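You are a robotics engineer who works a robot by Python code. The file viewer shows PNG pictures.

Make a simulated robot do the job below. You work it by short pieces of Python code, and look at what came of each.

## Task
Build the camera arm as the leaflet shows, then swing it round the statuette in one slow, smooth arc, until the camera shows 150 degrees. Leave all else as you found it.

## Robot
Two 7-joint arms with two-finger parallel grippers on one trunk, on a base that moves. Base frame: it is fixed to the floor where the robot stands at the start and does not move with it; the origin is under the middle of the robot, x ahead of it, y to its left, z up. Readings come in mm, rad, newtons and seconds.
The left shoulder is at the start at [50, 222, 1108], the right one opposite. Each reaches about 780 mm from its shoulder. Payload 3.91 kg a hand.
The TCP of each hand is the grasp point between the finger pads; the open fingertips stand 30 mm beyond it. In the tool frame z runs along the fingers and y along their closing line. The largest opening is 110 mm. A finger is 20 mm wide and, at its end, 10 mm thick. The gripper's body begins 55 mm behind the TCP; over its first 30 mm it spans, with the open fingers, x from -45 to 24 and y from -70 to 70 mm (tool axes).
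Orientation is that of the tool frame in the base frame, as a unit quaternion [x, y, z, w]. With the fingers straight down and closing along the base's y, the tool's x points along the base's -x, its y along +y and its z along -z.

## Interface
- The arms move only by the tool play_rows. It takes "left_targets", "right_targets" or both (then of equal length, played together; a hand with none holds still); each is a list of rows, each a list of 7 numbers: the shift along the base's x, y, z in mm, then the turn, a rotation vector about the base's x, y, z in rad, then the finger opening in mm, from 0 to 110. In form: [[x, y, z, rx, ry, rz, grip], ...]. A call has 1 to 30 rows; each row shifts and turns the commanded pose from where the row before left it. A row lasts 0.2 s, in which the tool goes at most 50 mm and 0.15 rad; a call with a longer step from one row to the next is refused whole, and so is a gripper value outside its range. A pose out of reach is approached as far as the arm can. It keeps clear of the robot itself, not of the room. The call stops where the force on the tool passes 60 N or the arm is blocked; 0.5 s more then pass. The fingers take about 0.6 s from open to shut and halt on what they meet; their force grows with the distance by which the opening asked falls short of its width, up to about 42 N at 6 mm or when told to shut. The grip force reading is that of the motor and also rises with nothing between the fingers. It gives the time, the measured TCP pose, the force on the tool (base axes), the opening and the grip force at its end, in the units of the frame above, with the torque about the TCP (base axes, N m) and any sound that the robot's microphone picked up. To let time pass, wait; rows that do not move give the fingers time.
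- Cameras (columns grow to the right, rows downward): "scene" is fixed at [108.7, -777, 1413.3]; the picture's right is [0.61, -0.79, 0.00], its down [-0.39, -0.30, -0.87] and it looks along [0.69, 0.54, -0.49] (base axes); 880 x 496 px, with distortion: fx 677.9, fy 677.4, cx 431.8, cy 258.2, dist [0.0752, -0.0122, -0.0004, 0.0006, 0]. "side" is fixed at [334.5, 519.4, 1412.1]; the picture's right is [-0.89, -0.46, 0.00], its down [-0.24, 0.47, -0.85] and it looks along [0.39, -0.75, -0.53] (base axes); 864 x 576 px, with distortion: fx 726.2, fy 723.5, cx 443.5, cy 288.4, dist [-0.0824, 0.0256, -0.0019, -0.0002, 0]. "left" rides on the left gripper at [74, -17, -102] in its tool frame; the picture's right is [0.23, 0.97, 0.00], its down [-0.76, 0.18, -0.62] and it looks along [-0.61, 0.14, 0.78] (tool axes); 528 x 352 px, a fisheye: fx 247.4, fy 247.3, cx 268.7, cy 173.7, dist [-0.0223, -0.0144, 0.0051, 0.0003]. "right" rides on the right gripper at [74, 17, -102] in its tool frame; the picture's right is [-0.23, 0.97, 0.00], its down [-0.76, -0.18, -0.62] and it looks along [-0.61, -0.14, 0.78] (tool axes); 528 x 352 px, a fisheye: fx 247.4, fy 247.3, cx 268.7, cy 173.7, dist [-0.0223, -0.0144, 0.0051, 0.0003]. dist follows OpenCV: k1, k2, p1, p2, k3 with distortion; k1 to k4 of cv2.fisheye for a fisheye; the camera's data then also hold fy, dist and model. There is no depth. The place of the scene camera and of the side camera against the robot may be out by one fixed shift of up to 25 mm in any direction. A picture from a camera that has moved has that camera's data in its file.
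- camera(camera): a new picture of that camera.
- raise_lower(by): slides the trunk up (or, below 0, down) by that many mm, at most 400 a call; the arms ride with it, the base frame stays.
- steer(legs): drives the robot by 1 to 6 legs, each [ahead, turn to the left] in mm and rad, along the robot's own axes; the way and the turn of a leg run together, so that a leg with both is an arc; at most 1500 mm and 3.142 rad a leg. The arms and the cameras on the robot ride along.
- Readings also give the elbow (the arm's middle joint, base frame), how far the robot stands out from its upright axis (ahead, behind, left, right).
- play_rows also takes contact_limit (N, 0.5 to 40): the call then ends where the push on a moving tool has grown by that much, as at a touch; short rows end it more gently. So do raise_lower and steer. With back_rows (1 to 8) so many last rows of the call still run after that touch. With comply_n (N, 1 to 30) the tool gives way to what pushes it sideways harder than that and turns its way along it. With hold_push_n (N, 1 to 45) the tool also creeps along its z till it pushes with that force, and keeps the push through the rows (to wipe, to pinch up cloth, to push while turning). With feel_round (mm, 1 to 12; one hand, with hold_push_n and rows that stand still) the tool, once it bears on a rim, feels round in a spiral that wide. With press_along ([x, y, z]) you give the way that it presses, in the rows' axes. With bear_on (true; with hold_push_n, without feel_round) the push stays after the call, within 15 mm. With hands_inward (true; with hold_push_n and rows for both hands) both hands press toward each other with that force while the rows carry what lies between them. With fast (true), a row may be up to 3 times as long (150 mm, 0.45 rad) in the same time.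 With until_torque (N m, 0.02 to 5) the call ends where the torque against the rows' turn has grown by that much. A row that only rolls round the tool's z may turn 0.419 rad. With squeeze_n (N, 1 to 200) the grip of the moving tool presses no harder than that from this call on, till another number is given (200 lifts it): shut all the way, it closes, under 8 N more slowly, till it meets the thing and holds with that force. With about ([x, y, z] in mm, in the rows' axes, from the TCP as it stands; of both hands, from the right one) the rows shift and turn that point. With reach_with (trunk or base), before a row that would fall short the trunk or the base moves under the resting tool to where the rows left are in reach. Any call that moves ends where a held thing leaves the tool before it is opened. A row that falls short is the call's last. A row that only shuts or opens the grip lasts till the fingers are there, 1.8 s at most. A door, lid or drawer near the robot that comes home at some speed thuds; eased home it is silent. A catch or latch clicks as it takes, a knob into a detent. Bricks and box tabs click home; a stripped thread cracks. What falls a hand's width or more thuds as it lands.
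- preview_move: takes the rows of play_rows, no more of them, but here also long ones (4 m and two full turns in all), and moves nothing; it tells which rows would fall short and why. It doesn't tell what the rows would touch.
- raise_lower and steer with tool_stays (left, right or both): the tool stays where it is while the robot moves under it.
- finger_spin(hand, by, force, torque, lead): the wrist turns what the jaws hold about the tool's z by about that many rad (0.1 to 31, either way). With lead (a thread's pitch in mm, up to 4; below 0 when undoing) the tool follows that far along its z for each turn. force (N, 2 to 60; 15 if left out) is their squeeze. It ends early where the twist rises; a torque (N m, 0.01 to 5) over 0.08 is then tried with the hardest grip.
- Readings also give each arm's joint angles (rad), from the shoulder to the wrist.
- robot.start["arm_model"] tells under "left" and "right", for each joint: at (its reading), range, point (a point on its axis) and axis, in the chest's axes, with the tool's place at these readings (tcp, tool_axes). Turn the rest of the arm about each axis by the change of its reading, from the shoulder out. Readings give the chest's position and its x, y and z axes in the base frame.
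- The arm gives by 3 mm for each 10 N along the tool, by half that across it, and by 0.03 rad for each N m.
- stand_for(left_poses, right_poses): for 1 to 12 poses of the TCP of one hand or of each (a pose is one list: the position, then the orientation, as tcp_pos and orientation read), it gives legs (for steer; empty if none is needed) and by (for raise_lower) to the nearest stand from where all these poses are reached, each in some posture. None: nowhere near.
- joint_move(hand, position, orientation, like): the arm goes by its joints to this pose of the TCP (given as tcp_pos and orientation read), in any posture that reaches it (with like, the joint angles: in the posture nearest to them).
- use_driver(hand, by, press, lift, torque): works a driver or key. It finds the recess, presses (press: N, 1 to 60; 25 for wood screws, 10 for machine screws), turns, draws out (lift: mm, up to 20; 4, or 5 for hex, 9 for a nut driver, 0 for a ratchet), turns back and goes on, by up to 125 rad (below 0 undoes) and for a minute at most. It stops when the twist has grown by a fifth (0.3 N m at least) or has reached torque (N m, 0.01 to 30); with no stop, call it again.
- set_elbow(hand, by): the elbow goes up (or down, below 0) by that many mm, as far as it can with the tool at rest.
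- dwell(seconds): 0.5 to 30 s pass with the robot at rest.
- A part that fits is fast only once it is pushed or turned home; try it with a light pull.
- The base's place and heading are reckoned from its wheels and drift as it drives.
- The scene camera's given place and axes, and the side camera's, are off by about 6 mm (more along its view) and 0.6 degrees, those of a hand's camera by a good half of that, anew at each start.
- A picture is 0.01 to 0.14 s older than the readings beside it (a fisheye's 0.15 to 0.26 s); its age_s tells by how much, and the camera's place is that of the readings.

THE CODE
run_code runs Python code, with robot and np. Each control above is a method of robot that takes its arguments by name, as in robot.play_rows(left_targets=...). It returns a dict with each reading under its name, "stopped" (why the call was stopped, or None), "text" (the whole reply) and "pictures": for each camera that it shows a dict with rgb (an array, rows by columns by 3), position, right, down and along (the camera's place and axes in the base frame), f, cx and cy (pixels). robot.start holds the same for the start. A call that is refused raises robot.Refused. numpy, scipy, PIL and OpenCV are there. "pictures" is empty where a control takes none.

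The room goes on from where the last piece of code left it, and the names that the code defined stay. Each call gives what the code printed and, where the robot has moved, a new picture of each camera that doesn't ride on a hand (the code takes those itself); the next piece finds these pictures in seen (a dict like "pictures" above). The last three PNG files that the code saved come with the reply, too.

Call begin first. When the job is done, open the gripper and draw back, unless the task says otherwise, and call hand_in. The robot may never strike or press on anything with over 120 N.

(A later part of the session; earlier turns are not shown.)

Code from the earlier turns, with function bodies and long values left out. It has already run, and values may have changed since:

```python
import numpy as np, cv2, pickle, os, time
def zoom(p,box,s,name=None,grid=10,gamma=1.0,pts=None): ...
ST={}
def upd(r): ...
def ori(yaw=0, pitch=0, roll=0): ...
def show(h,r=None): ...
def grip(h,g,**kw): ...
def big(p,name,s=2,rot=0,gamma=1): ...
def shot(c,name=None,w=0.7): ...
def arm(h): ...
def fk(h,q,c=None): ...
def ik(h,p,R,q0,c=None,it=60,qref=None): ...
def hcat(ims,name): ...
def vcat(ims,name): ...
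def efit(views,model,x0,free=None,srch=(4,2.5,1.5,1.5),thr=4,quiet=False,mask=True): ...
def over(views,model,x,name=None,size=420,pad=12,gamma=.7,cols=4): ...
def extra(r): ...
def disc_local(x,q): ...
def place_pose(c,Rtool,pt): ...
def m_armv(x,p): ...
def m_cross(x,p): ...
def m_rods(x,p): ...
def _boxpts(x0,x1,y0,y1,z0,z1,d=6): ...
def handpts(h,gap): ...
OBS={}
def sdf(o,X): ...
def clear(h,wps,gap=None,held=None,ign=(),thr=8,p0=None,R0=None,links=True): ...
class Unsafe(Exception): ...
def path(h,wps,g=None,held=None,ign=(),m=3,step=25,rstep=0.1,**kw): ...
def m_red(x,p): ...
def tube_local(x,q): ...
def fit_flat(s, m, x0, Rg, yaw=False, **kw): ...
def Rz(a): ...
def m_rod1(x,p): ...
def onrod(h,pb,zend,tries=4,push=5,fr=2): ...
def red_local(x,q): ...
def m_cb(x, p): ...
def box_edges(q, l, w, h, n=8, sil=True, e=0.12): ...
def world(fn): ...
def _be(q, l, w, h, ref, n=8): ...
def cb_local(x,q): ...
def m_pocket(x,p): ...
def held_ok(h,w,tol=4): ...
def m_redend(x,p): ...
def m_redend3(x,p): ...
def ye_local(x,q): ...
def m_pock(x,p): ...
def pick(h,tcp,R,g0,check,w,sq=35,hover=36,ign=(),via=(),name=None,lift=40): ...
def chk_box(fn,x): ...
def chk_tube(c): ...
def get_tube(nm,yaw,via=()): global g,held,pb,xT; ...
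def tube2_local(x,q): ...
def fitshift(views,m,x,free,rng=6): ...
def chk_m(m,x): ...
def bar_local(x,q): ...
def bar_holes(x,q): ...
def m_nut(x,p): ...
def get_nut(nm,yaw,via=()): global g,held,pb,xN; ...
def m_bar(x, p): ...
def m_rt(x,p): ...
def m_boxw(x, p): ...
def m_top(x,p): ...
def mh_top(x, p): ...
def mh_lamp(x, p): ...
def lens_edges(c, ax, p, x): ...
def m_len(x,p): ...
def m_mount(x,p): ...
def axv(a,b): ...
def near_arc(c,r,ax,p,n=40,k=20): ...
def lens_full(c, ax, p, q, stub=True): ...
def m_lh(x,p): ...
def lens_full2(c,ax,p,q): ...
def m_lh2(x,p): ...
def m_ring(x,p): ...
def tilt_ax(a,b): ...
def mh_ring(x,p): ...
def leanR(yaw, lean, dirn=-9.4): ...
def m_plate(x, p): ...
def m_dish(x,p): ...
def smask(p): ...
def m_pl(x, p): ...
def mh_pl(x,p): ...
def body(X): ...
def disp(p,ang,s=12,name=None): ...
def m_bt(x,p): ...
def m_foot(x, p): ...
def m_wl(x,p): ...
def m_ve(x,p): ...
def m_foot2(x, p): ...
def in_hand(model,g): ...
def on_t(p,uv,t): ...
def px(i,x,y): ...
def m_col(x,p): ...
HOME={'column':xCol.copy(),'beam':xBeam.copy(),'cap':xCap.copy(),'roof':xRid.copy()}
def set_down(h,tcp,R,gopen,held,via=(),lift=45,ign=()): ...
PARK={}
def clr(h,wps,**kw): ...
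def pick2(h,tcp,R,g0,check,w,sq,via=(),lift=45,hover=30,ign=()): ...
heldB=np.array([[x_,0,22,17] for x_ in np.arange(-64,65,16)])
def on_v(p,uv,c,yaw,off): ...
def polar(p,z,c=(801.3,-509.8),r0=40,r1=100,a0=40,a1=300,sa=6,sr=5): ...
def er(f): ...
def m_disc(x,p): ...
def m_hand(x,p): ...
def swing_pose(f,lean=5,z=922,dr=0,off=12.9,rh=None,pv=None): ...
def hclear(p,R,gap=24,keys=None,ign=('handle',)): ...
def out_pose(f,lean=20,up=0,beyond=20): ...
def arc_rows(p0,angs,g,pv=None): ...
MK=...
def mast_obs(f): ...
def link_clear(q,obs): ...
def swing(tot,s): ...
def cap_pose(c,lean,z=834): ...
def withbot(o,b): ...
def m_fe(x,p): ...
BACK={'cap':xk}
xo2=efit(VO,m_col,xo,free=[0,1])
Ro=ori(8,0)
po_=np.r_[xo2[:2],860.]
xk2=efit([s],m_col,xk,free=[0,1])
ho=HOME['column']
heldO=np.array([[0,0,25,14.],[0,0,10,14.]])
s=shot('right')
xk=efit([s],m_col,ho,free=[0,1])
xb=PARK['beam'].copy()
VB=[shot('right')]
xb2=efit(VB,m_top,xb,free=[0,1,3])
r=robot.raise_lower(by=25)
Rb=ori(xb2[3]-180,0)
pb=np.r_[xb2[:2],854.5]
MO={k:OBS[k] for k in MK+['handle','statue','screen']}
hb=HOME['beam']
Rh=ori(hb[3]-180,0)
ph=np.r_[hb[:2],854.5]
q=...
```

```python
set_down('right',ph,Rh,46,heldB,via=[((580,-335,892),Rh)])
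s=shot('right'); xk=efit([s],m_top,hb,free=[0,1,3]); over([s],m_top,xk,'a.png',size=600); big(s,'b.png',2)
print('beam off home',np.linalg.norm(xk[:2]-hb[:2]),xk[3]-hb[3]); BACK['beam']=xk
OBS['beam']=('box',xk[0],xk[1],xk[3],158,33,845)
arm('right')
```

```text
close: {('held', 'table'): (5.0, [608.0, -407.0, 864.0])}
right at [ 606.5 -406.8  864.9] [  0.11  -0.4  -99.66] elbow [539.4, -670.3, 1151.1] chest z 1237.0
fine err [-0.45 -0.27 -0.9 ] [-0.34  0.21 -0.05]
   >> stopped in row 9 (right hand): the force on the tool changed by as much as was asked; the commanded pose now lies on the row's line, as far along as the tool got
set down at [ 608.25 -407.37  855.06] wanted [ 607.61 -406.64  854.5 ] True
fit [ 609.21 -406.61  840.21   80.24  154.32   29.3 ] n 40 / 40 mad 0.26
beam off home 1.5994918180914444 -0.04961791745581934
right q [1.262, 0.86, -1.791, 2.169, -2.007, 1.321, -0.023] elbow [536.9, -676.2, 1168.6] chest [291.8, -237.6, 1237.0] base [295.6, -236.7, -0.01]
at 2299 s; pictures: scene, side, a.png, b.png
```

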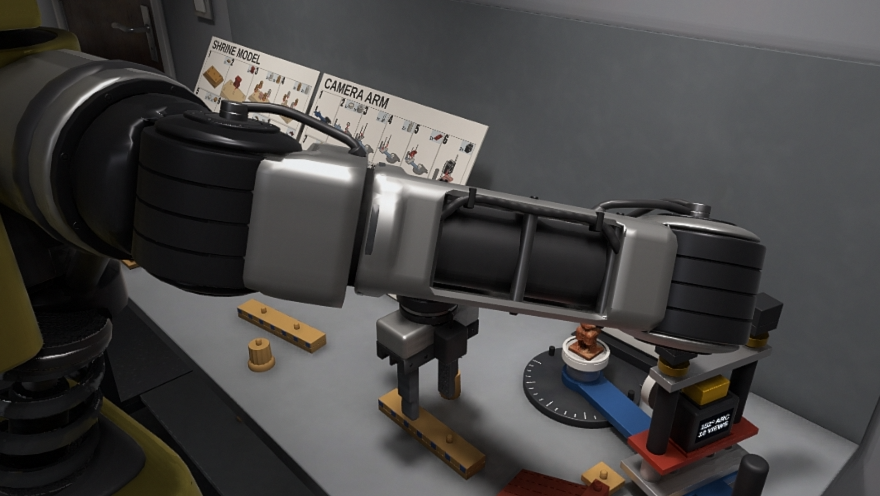

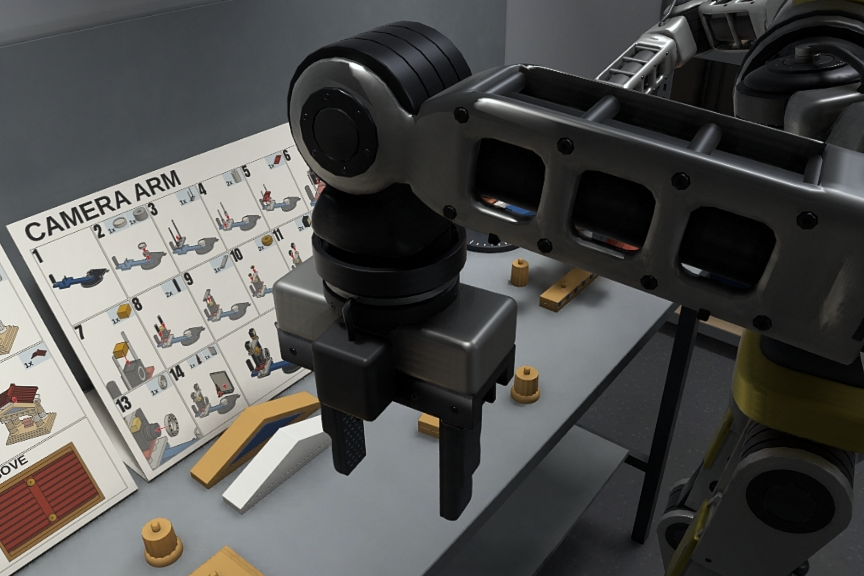

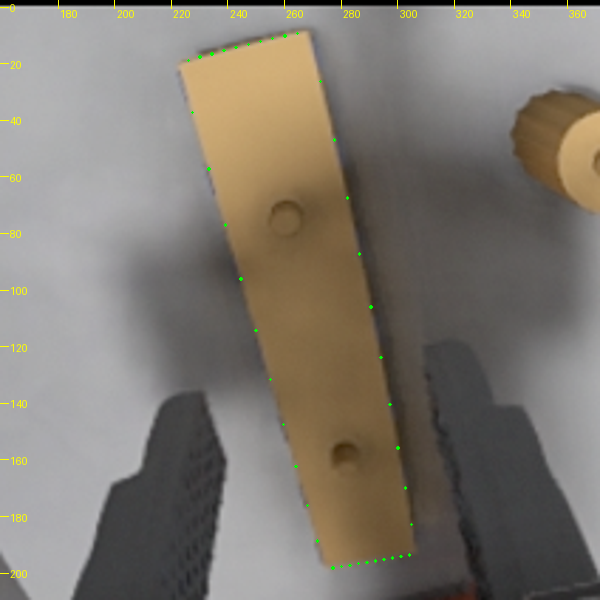

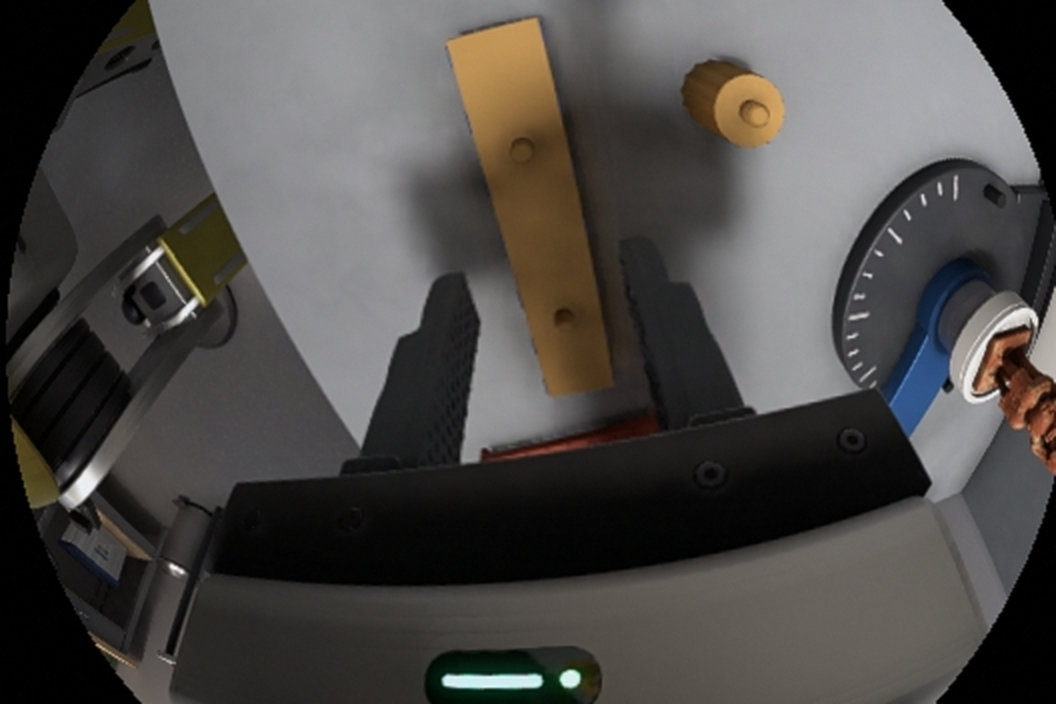

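```python
path('right',[((620,-400,1010),ori(-90,0)),((720,-380,1010),ori(-85,30))],g=100,m=7)
sA=shot('right'); big(sA,'a.png',2,rot=180)
path('right',[((700,-300,1030),ori(-40,20)),((760,-170,1000),ori(-10,25))],g=100,m=7)
sL=shot('right'); big(sL,'b.png',2,rot=180)
```

```text
right at [ 718.7 -381.4 1010. ] [  0.25 -30.28 -85.03] elbow [627.3, -548.4, 1257.8] chest z 1237.8
right at [ 759.8 -170.1  998.9] [ -0.15 -24.6  -10.07] elbow [637.4, -429.5, 1245.5] chest z 1237.8
at 2306 s; pictures: scene, side, a.png, b.png
```

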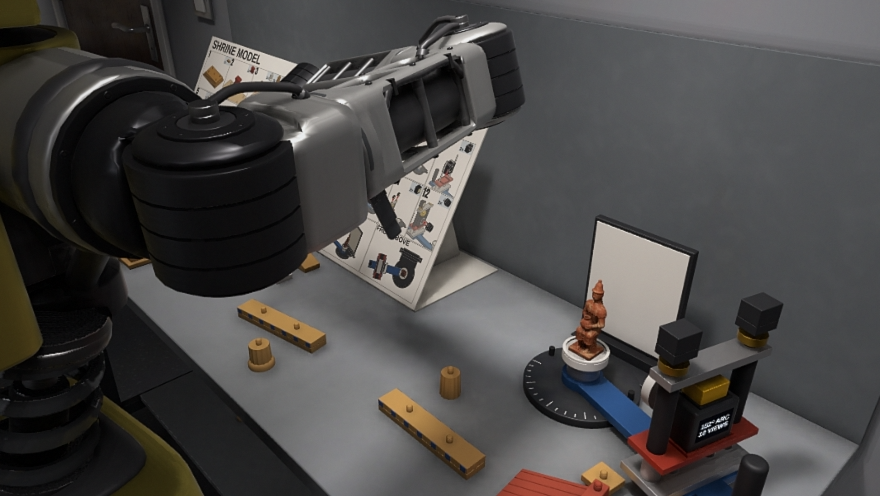

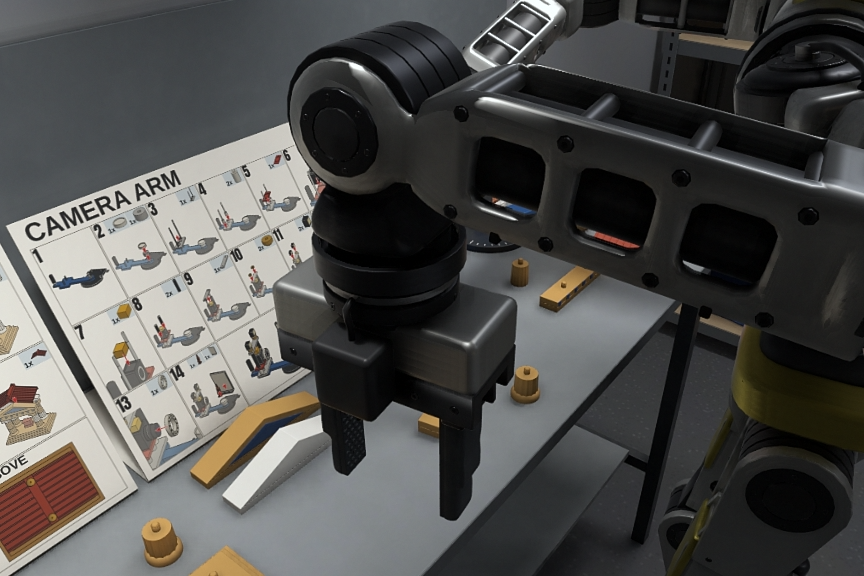

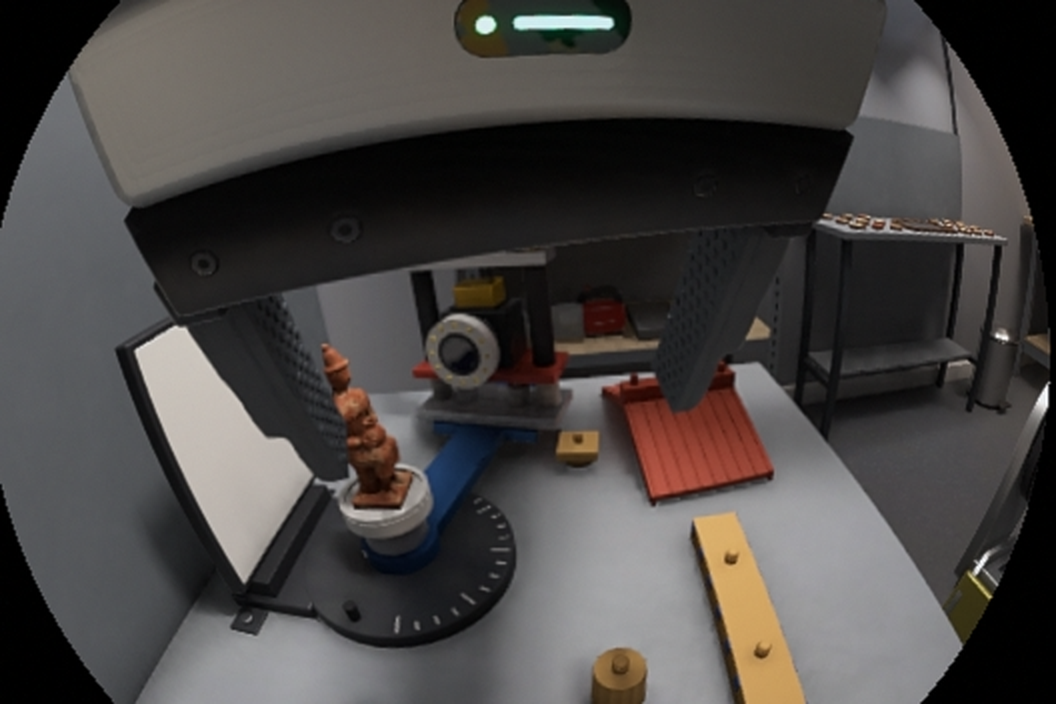

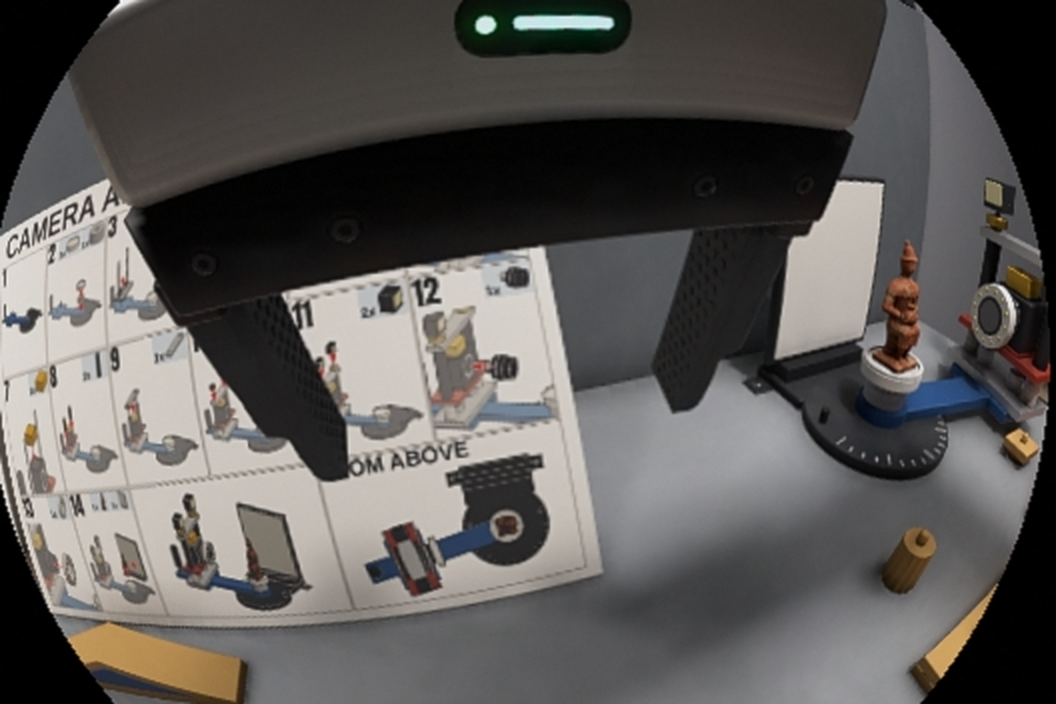

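```python
path('right',[((690,-230,1120),ori(-30,0))],g=100,m=7)
grip('left',100)
r=robot.steer(legs=[[-250,0]]); upd(r); extra(r)
arm('right'); show('right'); show('left')
from PIL import Image
a=shot('scene'); b=shot('side')
st=robot.start['pictures']
vcat([Image.fromarray(np.array(st['scene']['rgb'],dtype=np.uint8)),Image.fromarray(np.array(a['rgb'],dtype=np.uint8))],'a.png')
vcat([Image.fromarray(np.array(st['side']['rgb'],dtype=np.uint8)),Image.fromarray(np.array(b['rgb'],dtype=np.uint8))],'b.png')
zoom(a,(680,395,750,455),10,grid=200).save('c.png')
```

```text
right at [ 691.4 -230.6 1120.5] [ -0.08  -0.14 -29.66] elbow [630.4, -514.4, 1288.9] chest z 1237.8
left p [ 503.5  268.7 1119.4] rpy [ 0.16  0.16 89.19] F [-0.5, -0.6, 0.1] T [0.03, -0.01, 0.02] gap 99.6 gf 0.0 t 2308.8 
right q [1.742, 0.227, -1.531, 1.656, -1.4, 1.637, -1.197] elbow [384.2, -505.9, 1288.5] chest [42.0, -236.1, 1238.2] base [44.4, -235.9, -0.002]
right p [ 440.6 -224.5 1119.6] rpy [ -0.16  -0.28 -29.18] F [0.5, -0.4, 0.2] T [-0.03, -0.03, 0.0] gap 100.1 gf 0.0 t 2310.9 
left p [ 249.2  272.9 1119.5] rpy [ 0.08  0.08 89.51] F [-0.2, -0.8, -0.1] T [0.0, -0.01, 0.0] gap 99.6 gf 0.1 t 2310.9
at 2312 s; pictures: scene, side, a.png, b.png, c.png
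```

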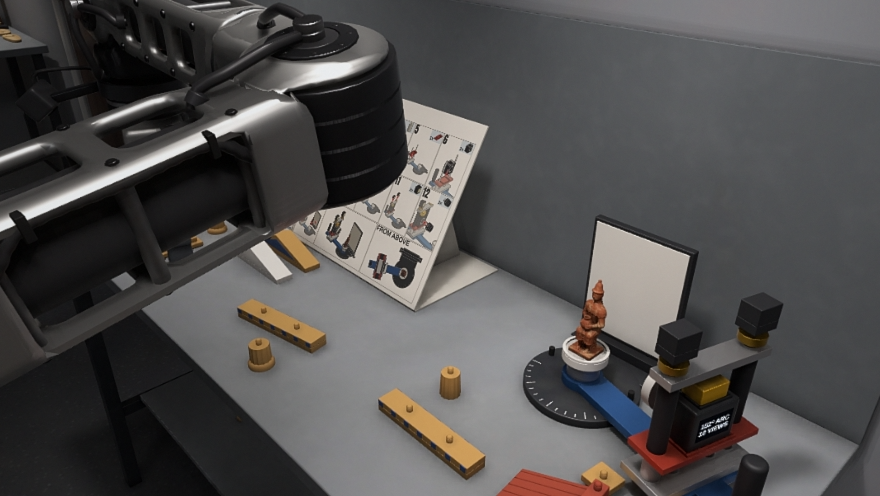

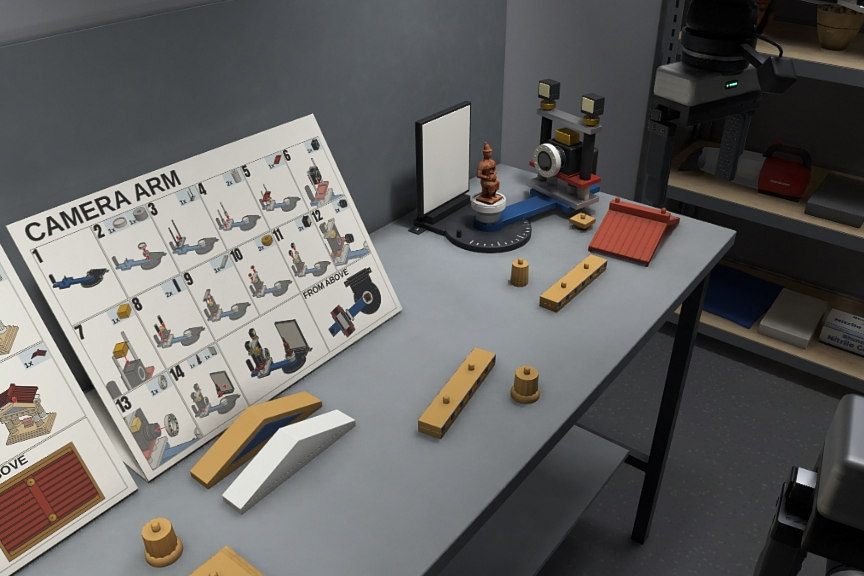

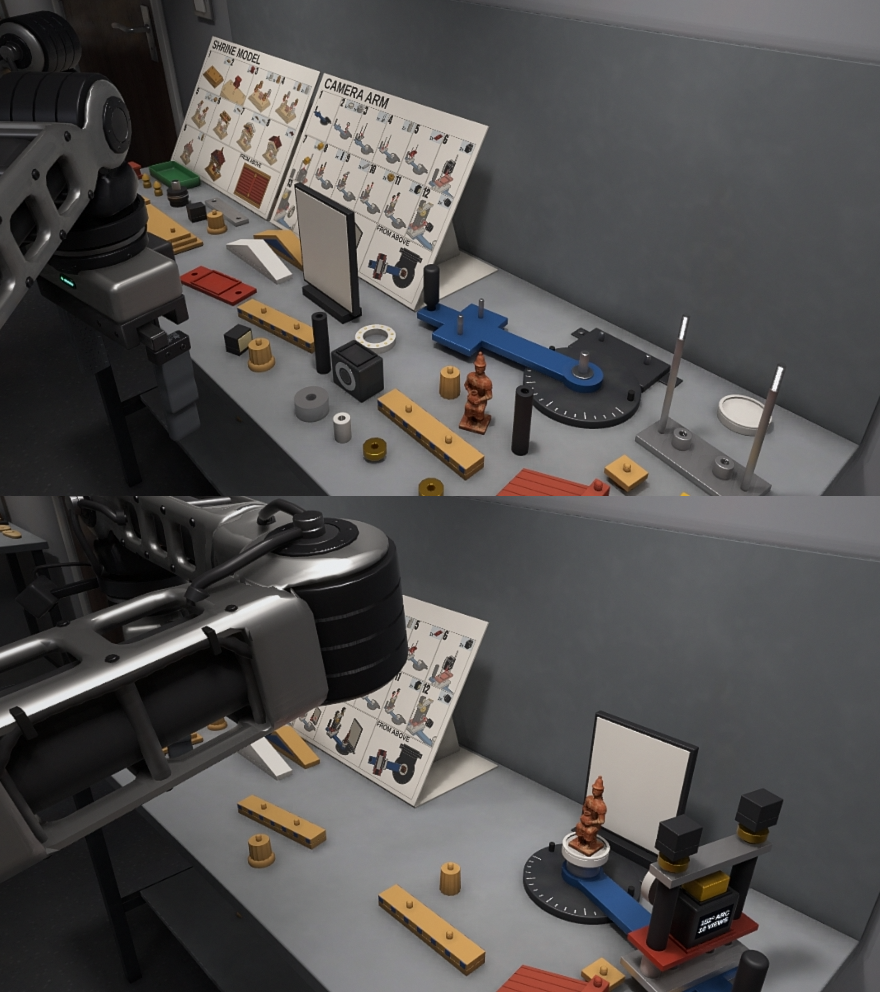

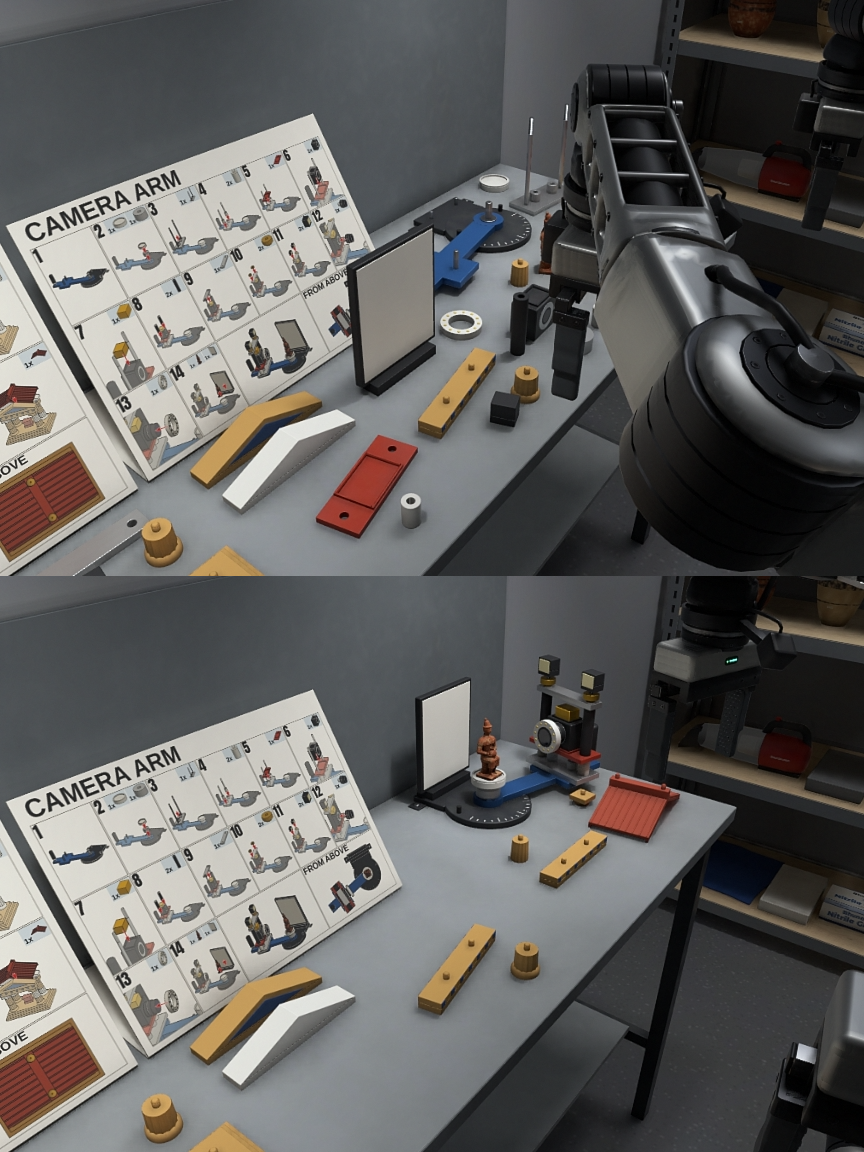

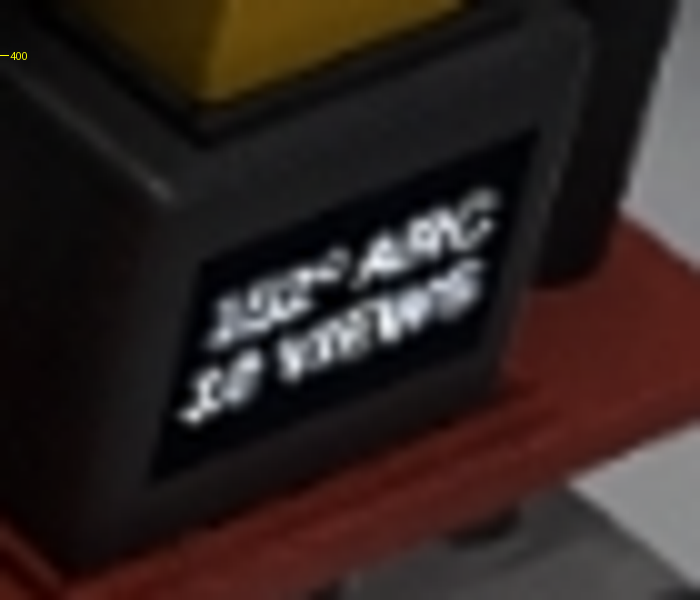

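```python
r=robot.steer(legs=[[-80,0]]); upd(r); extra(r)
r=robot.raise_lower(by=-170); upd(r); extra(r)
show('right'); show('left')
a=shot('scene')
A=Image.fromarray(np.array(st['scene']['rgb'],dtype=np.uint8)).crop((100,130,340,310)).resize((720,540),Image.BICUBIC)
B=Image.fromarray(np.array(a['rgb'],dtype=np.uint8)).crop((100,130,340,310)).resize((720,540),Image.BICUBIC)
hcat([A,B],'a.png')
```

```text
right p [ 361.  -224.2  951. ] rpy [  0.06  -0.22 -28.96] F [-0.2, -0.2, -0.4] T [-0.02, 0.0, 0.01] gap 100.1 gf 0.0 t 2316.2 
left p [169.8 271.6 951.4] rpy [ 0.08  0.08 89.51] F [-0.3, -0.3, -0.4] T [-0.03, 0.04, -0.03] gap 99.6 gf 0.1 t 2316.2
at 2317 s; pictures: scene, side, a.png
```

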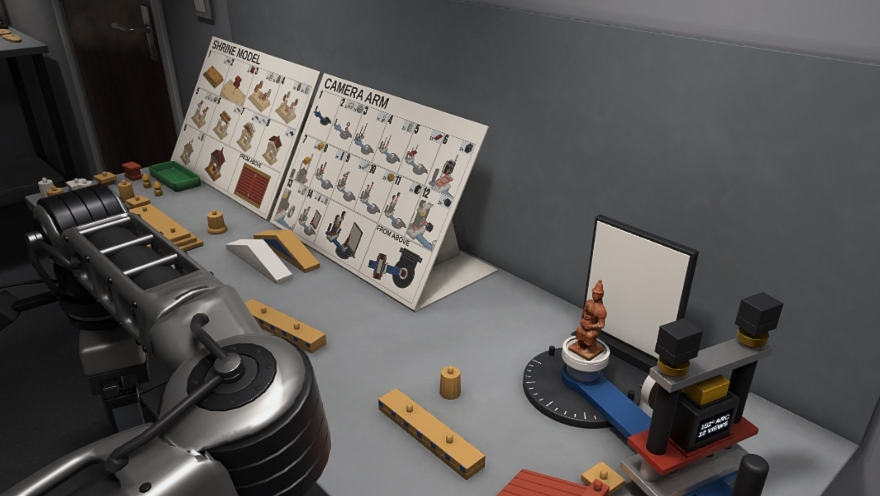

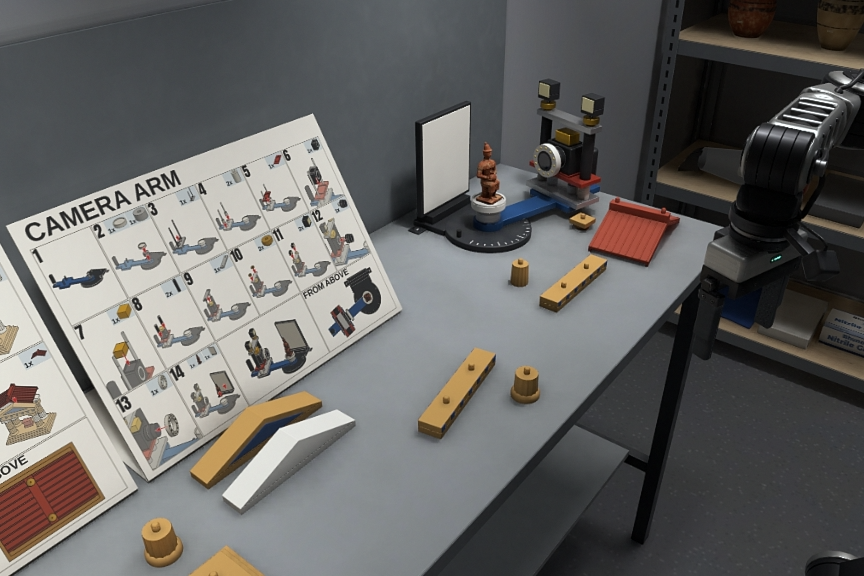

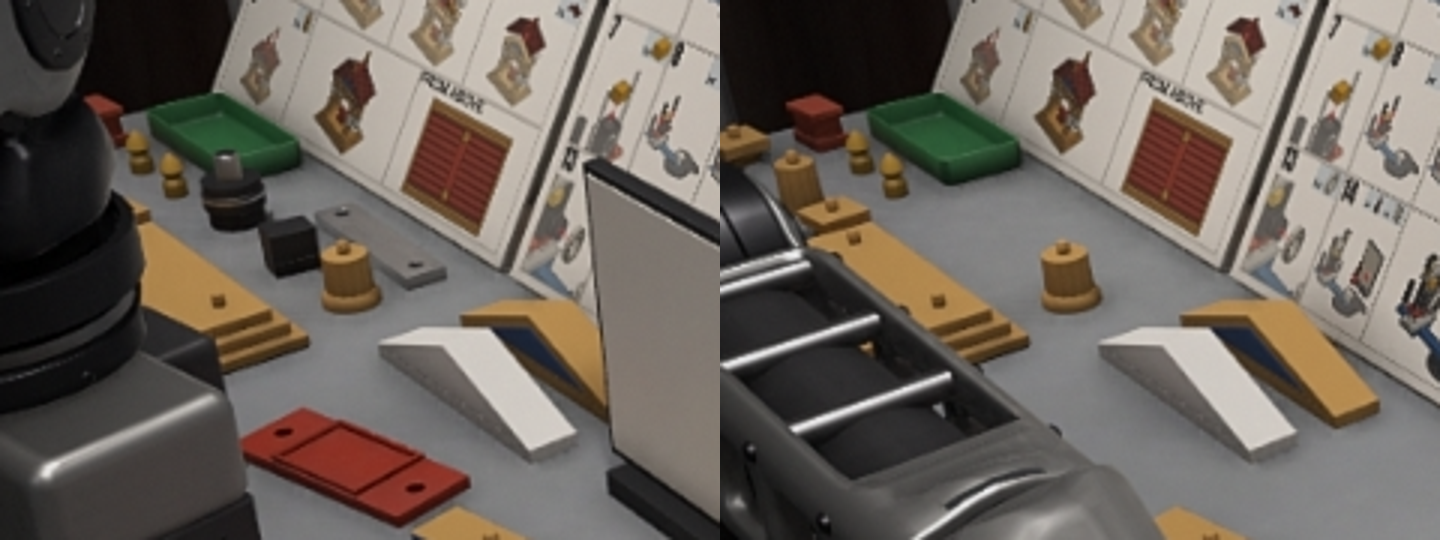

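Request:
hand_in()

```text
Handed in.
```

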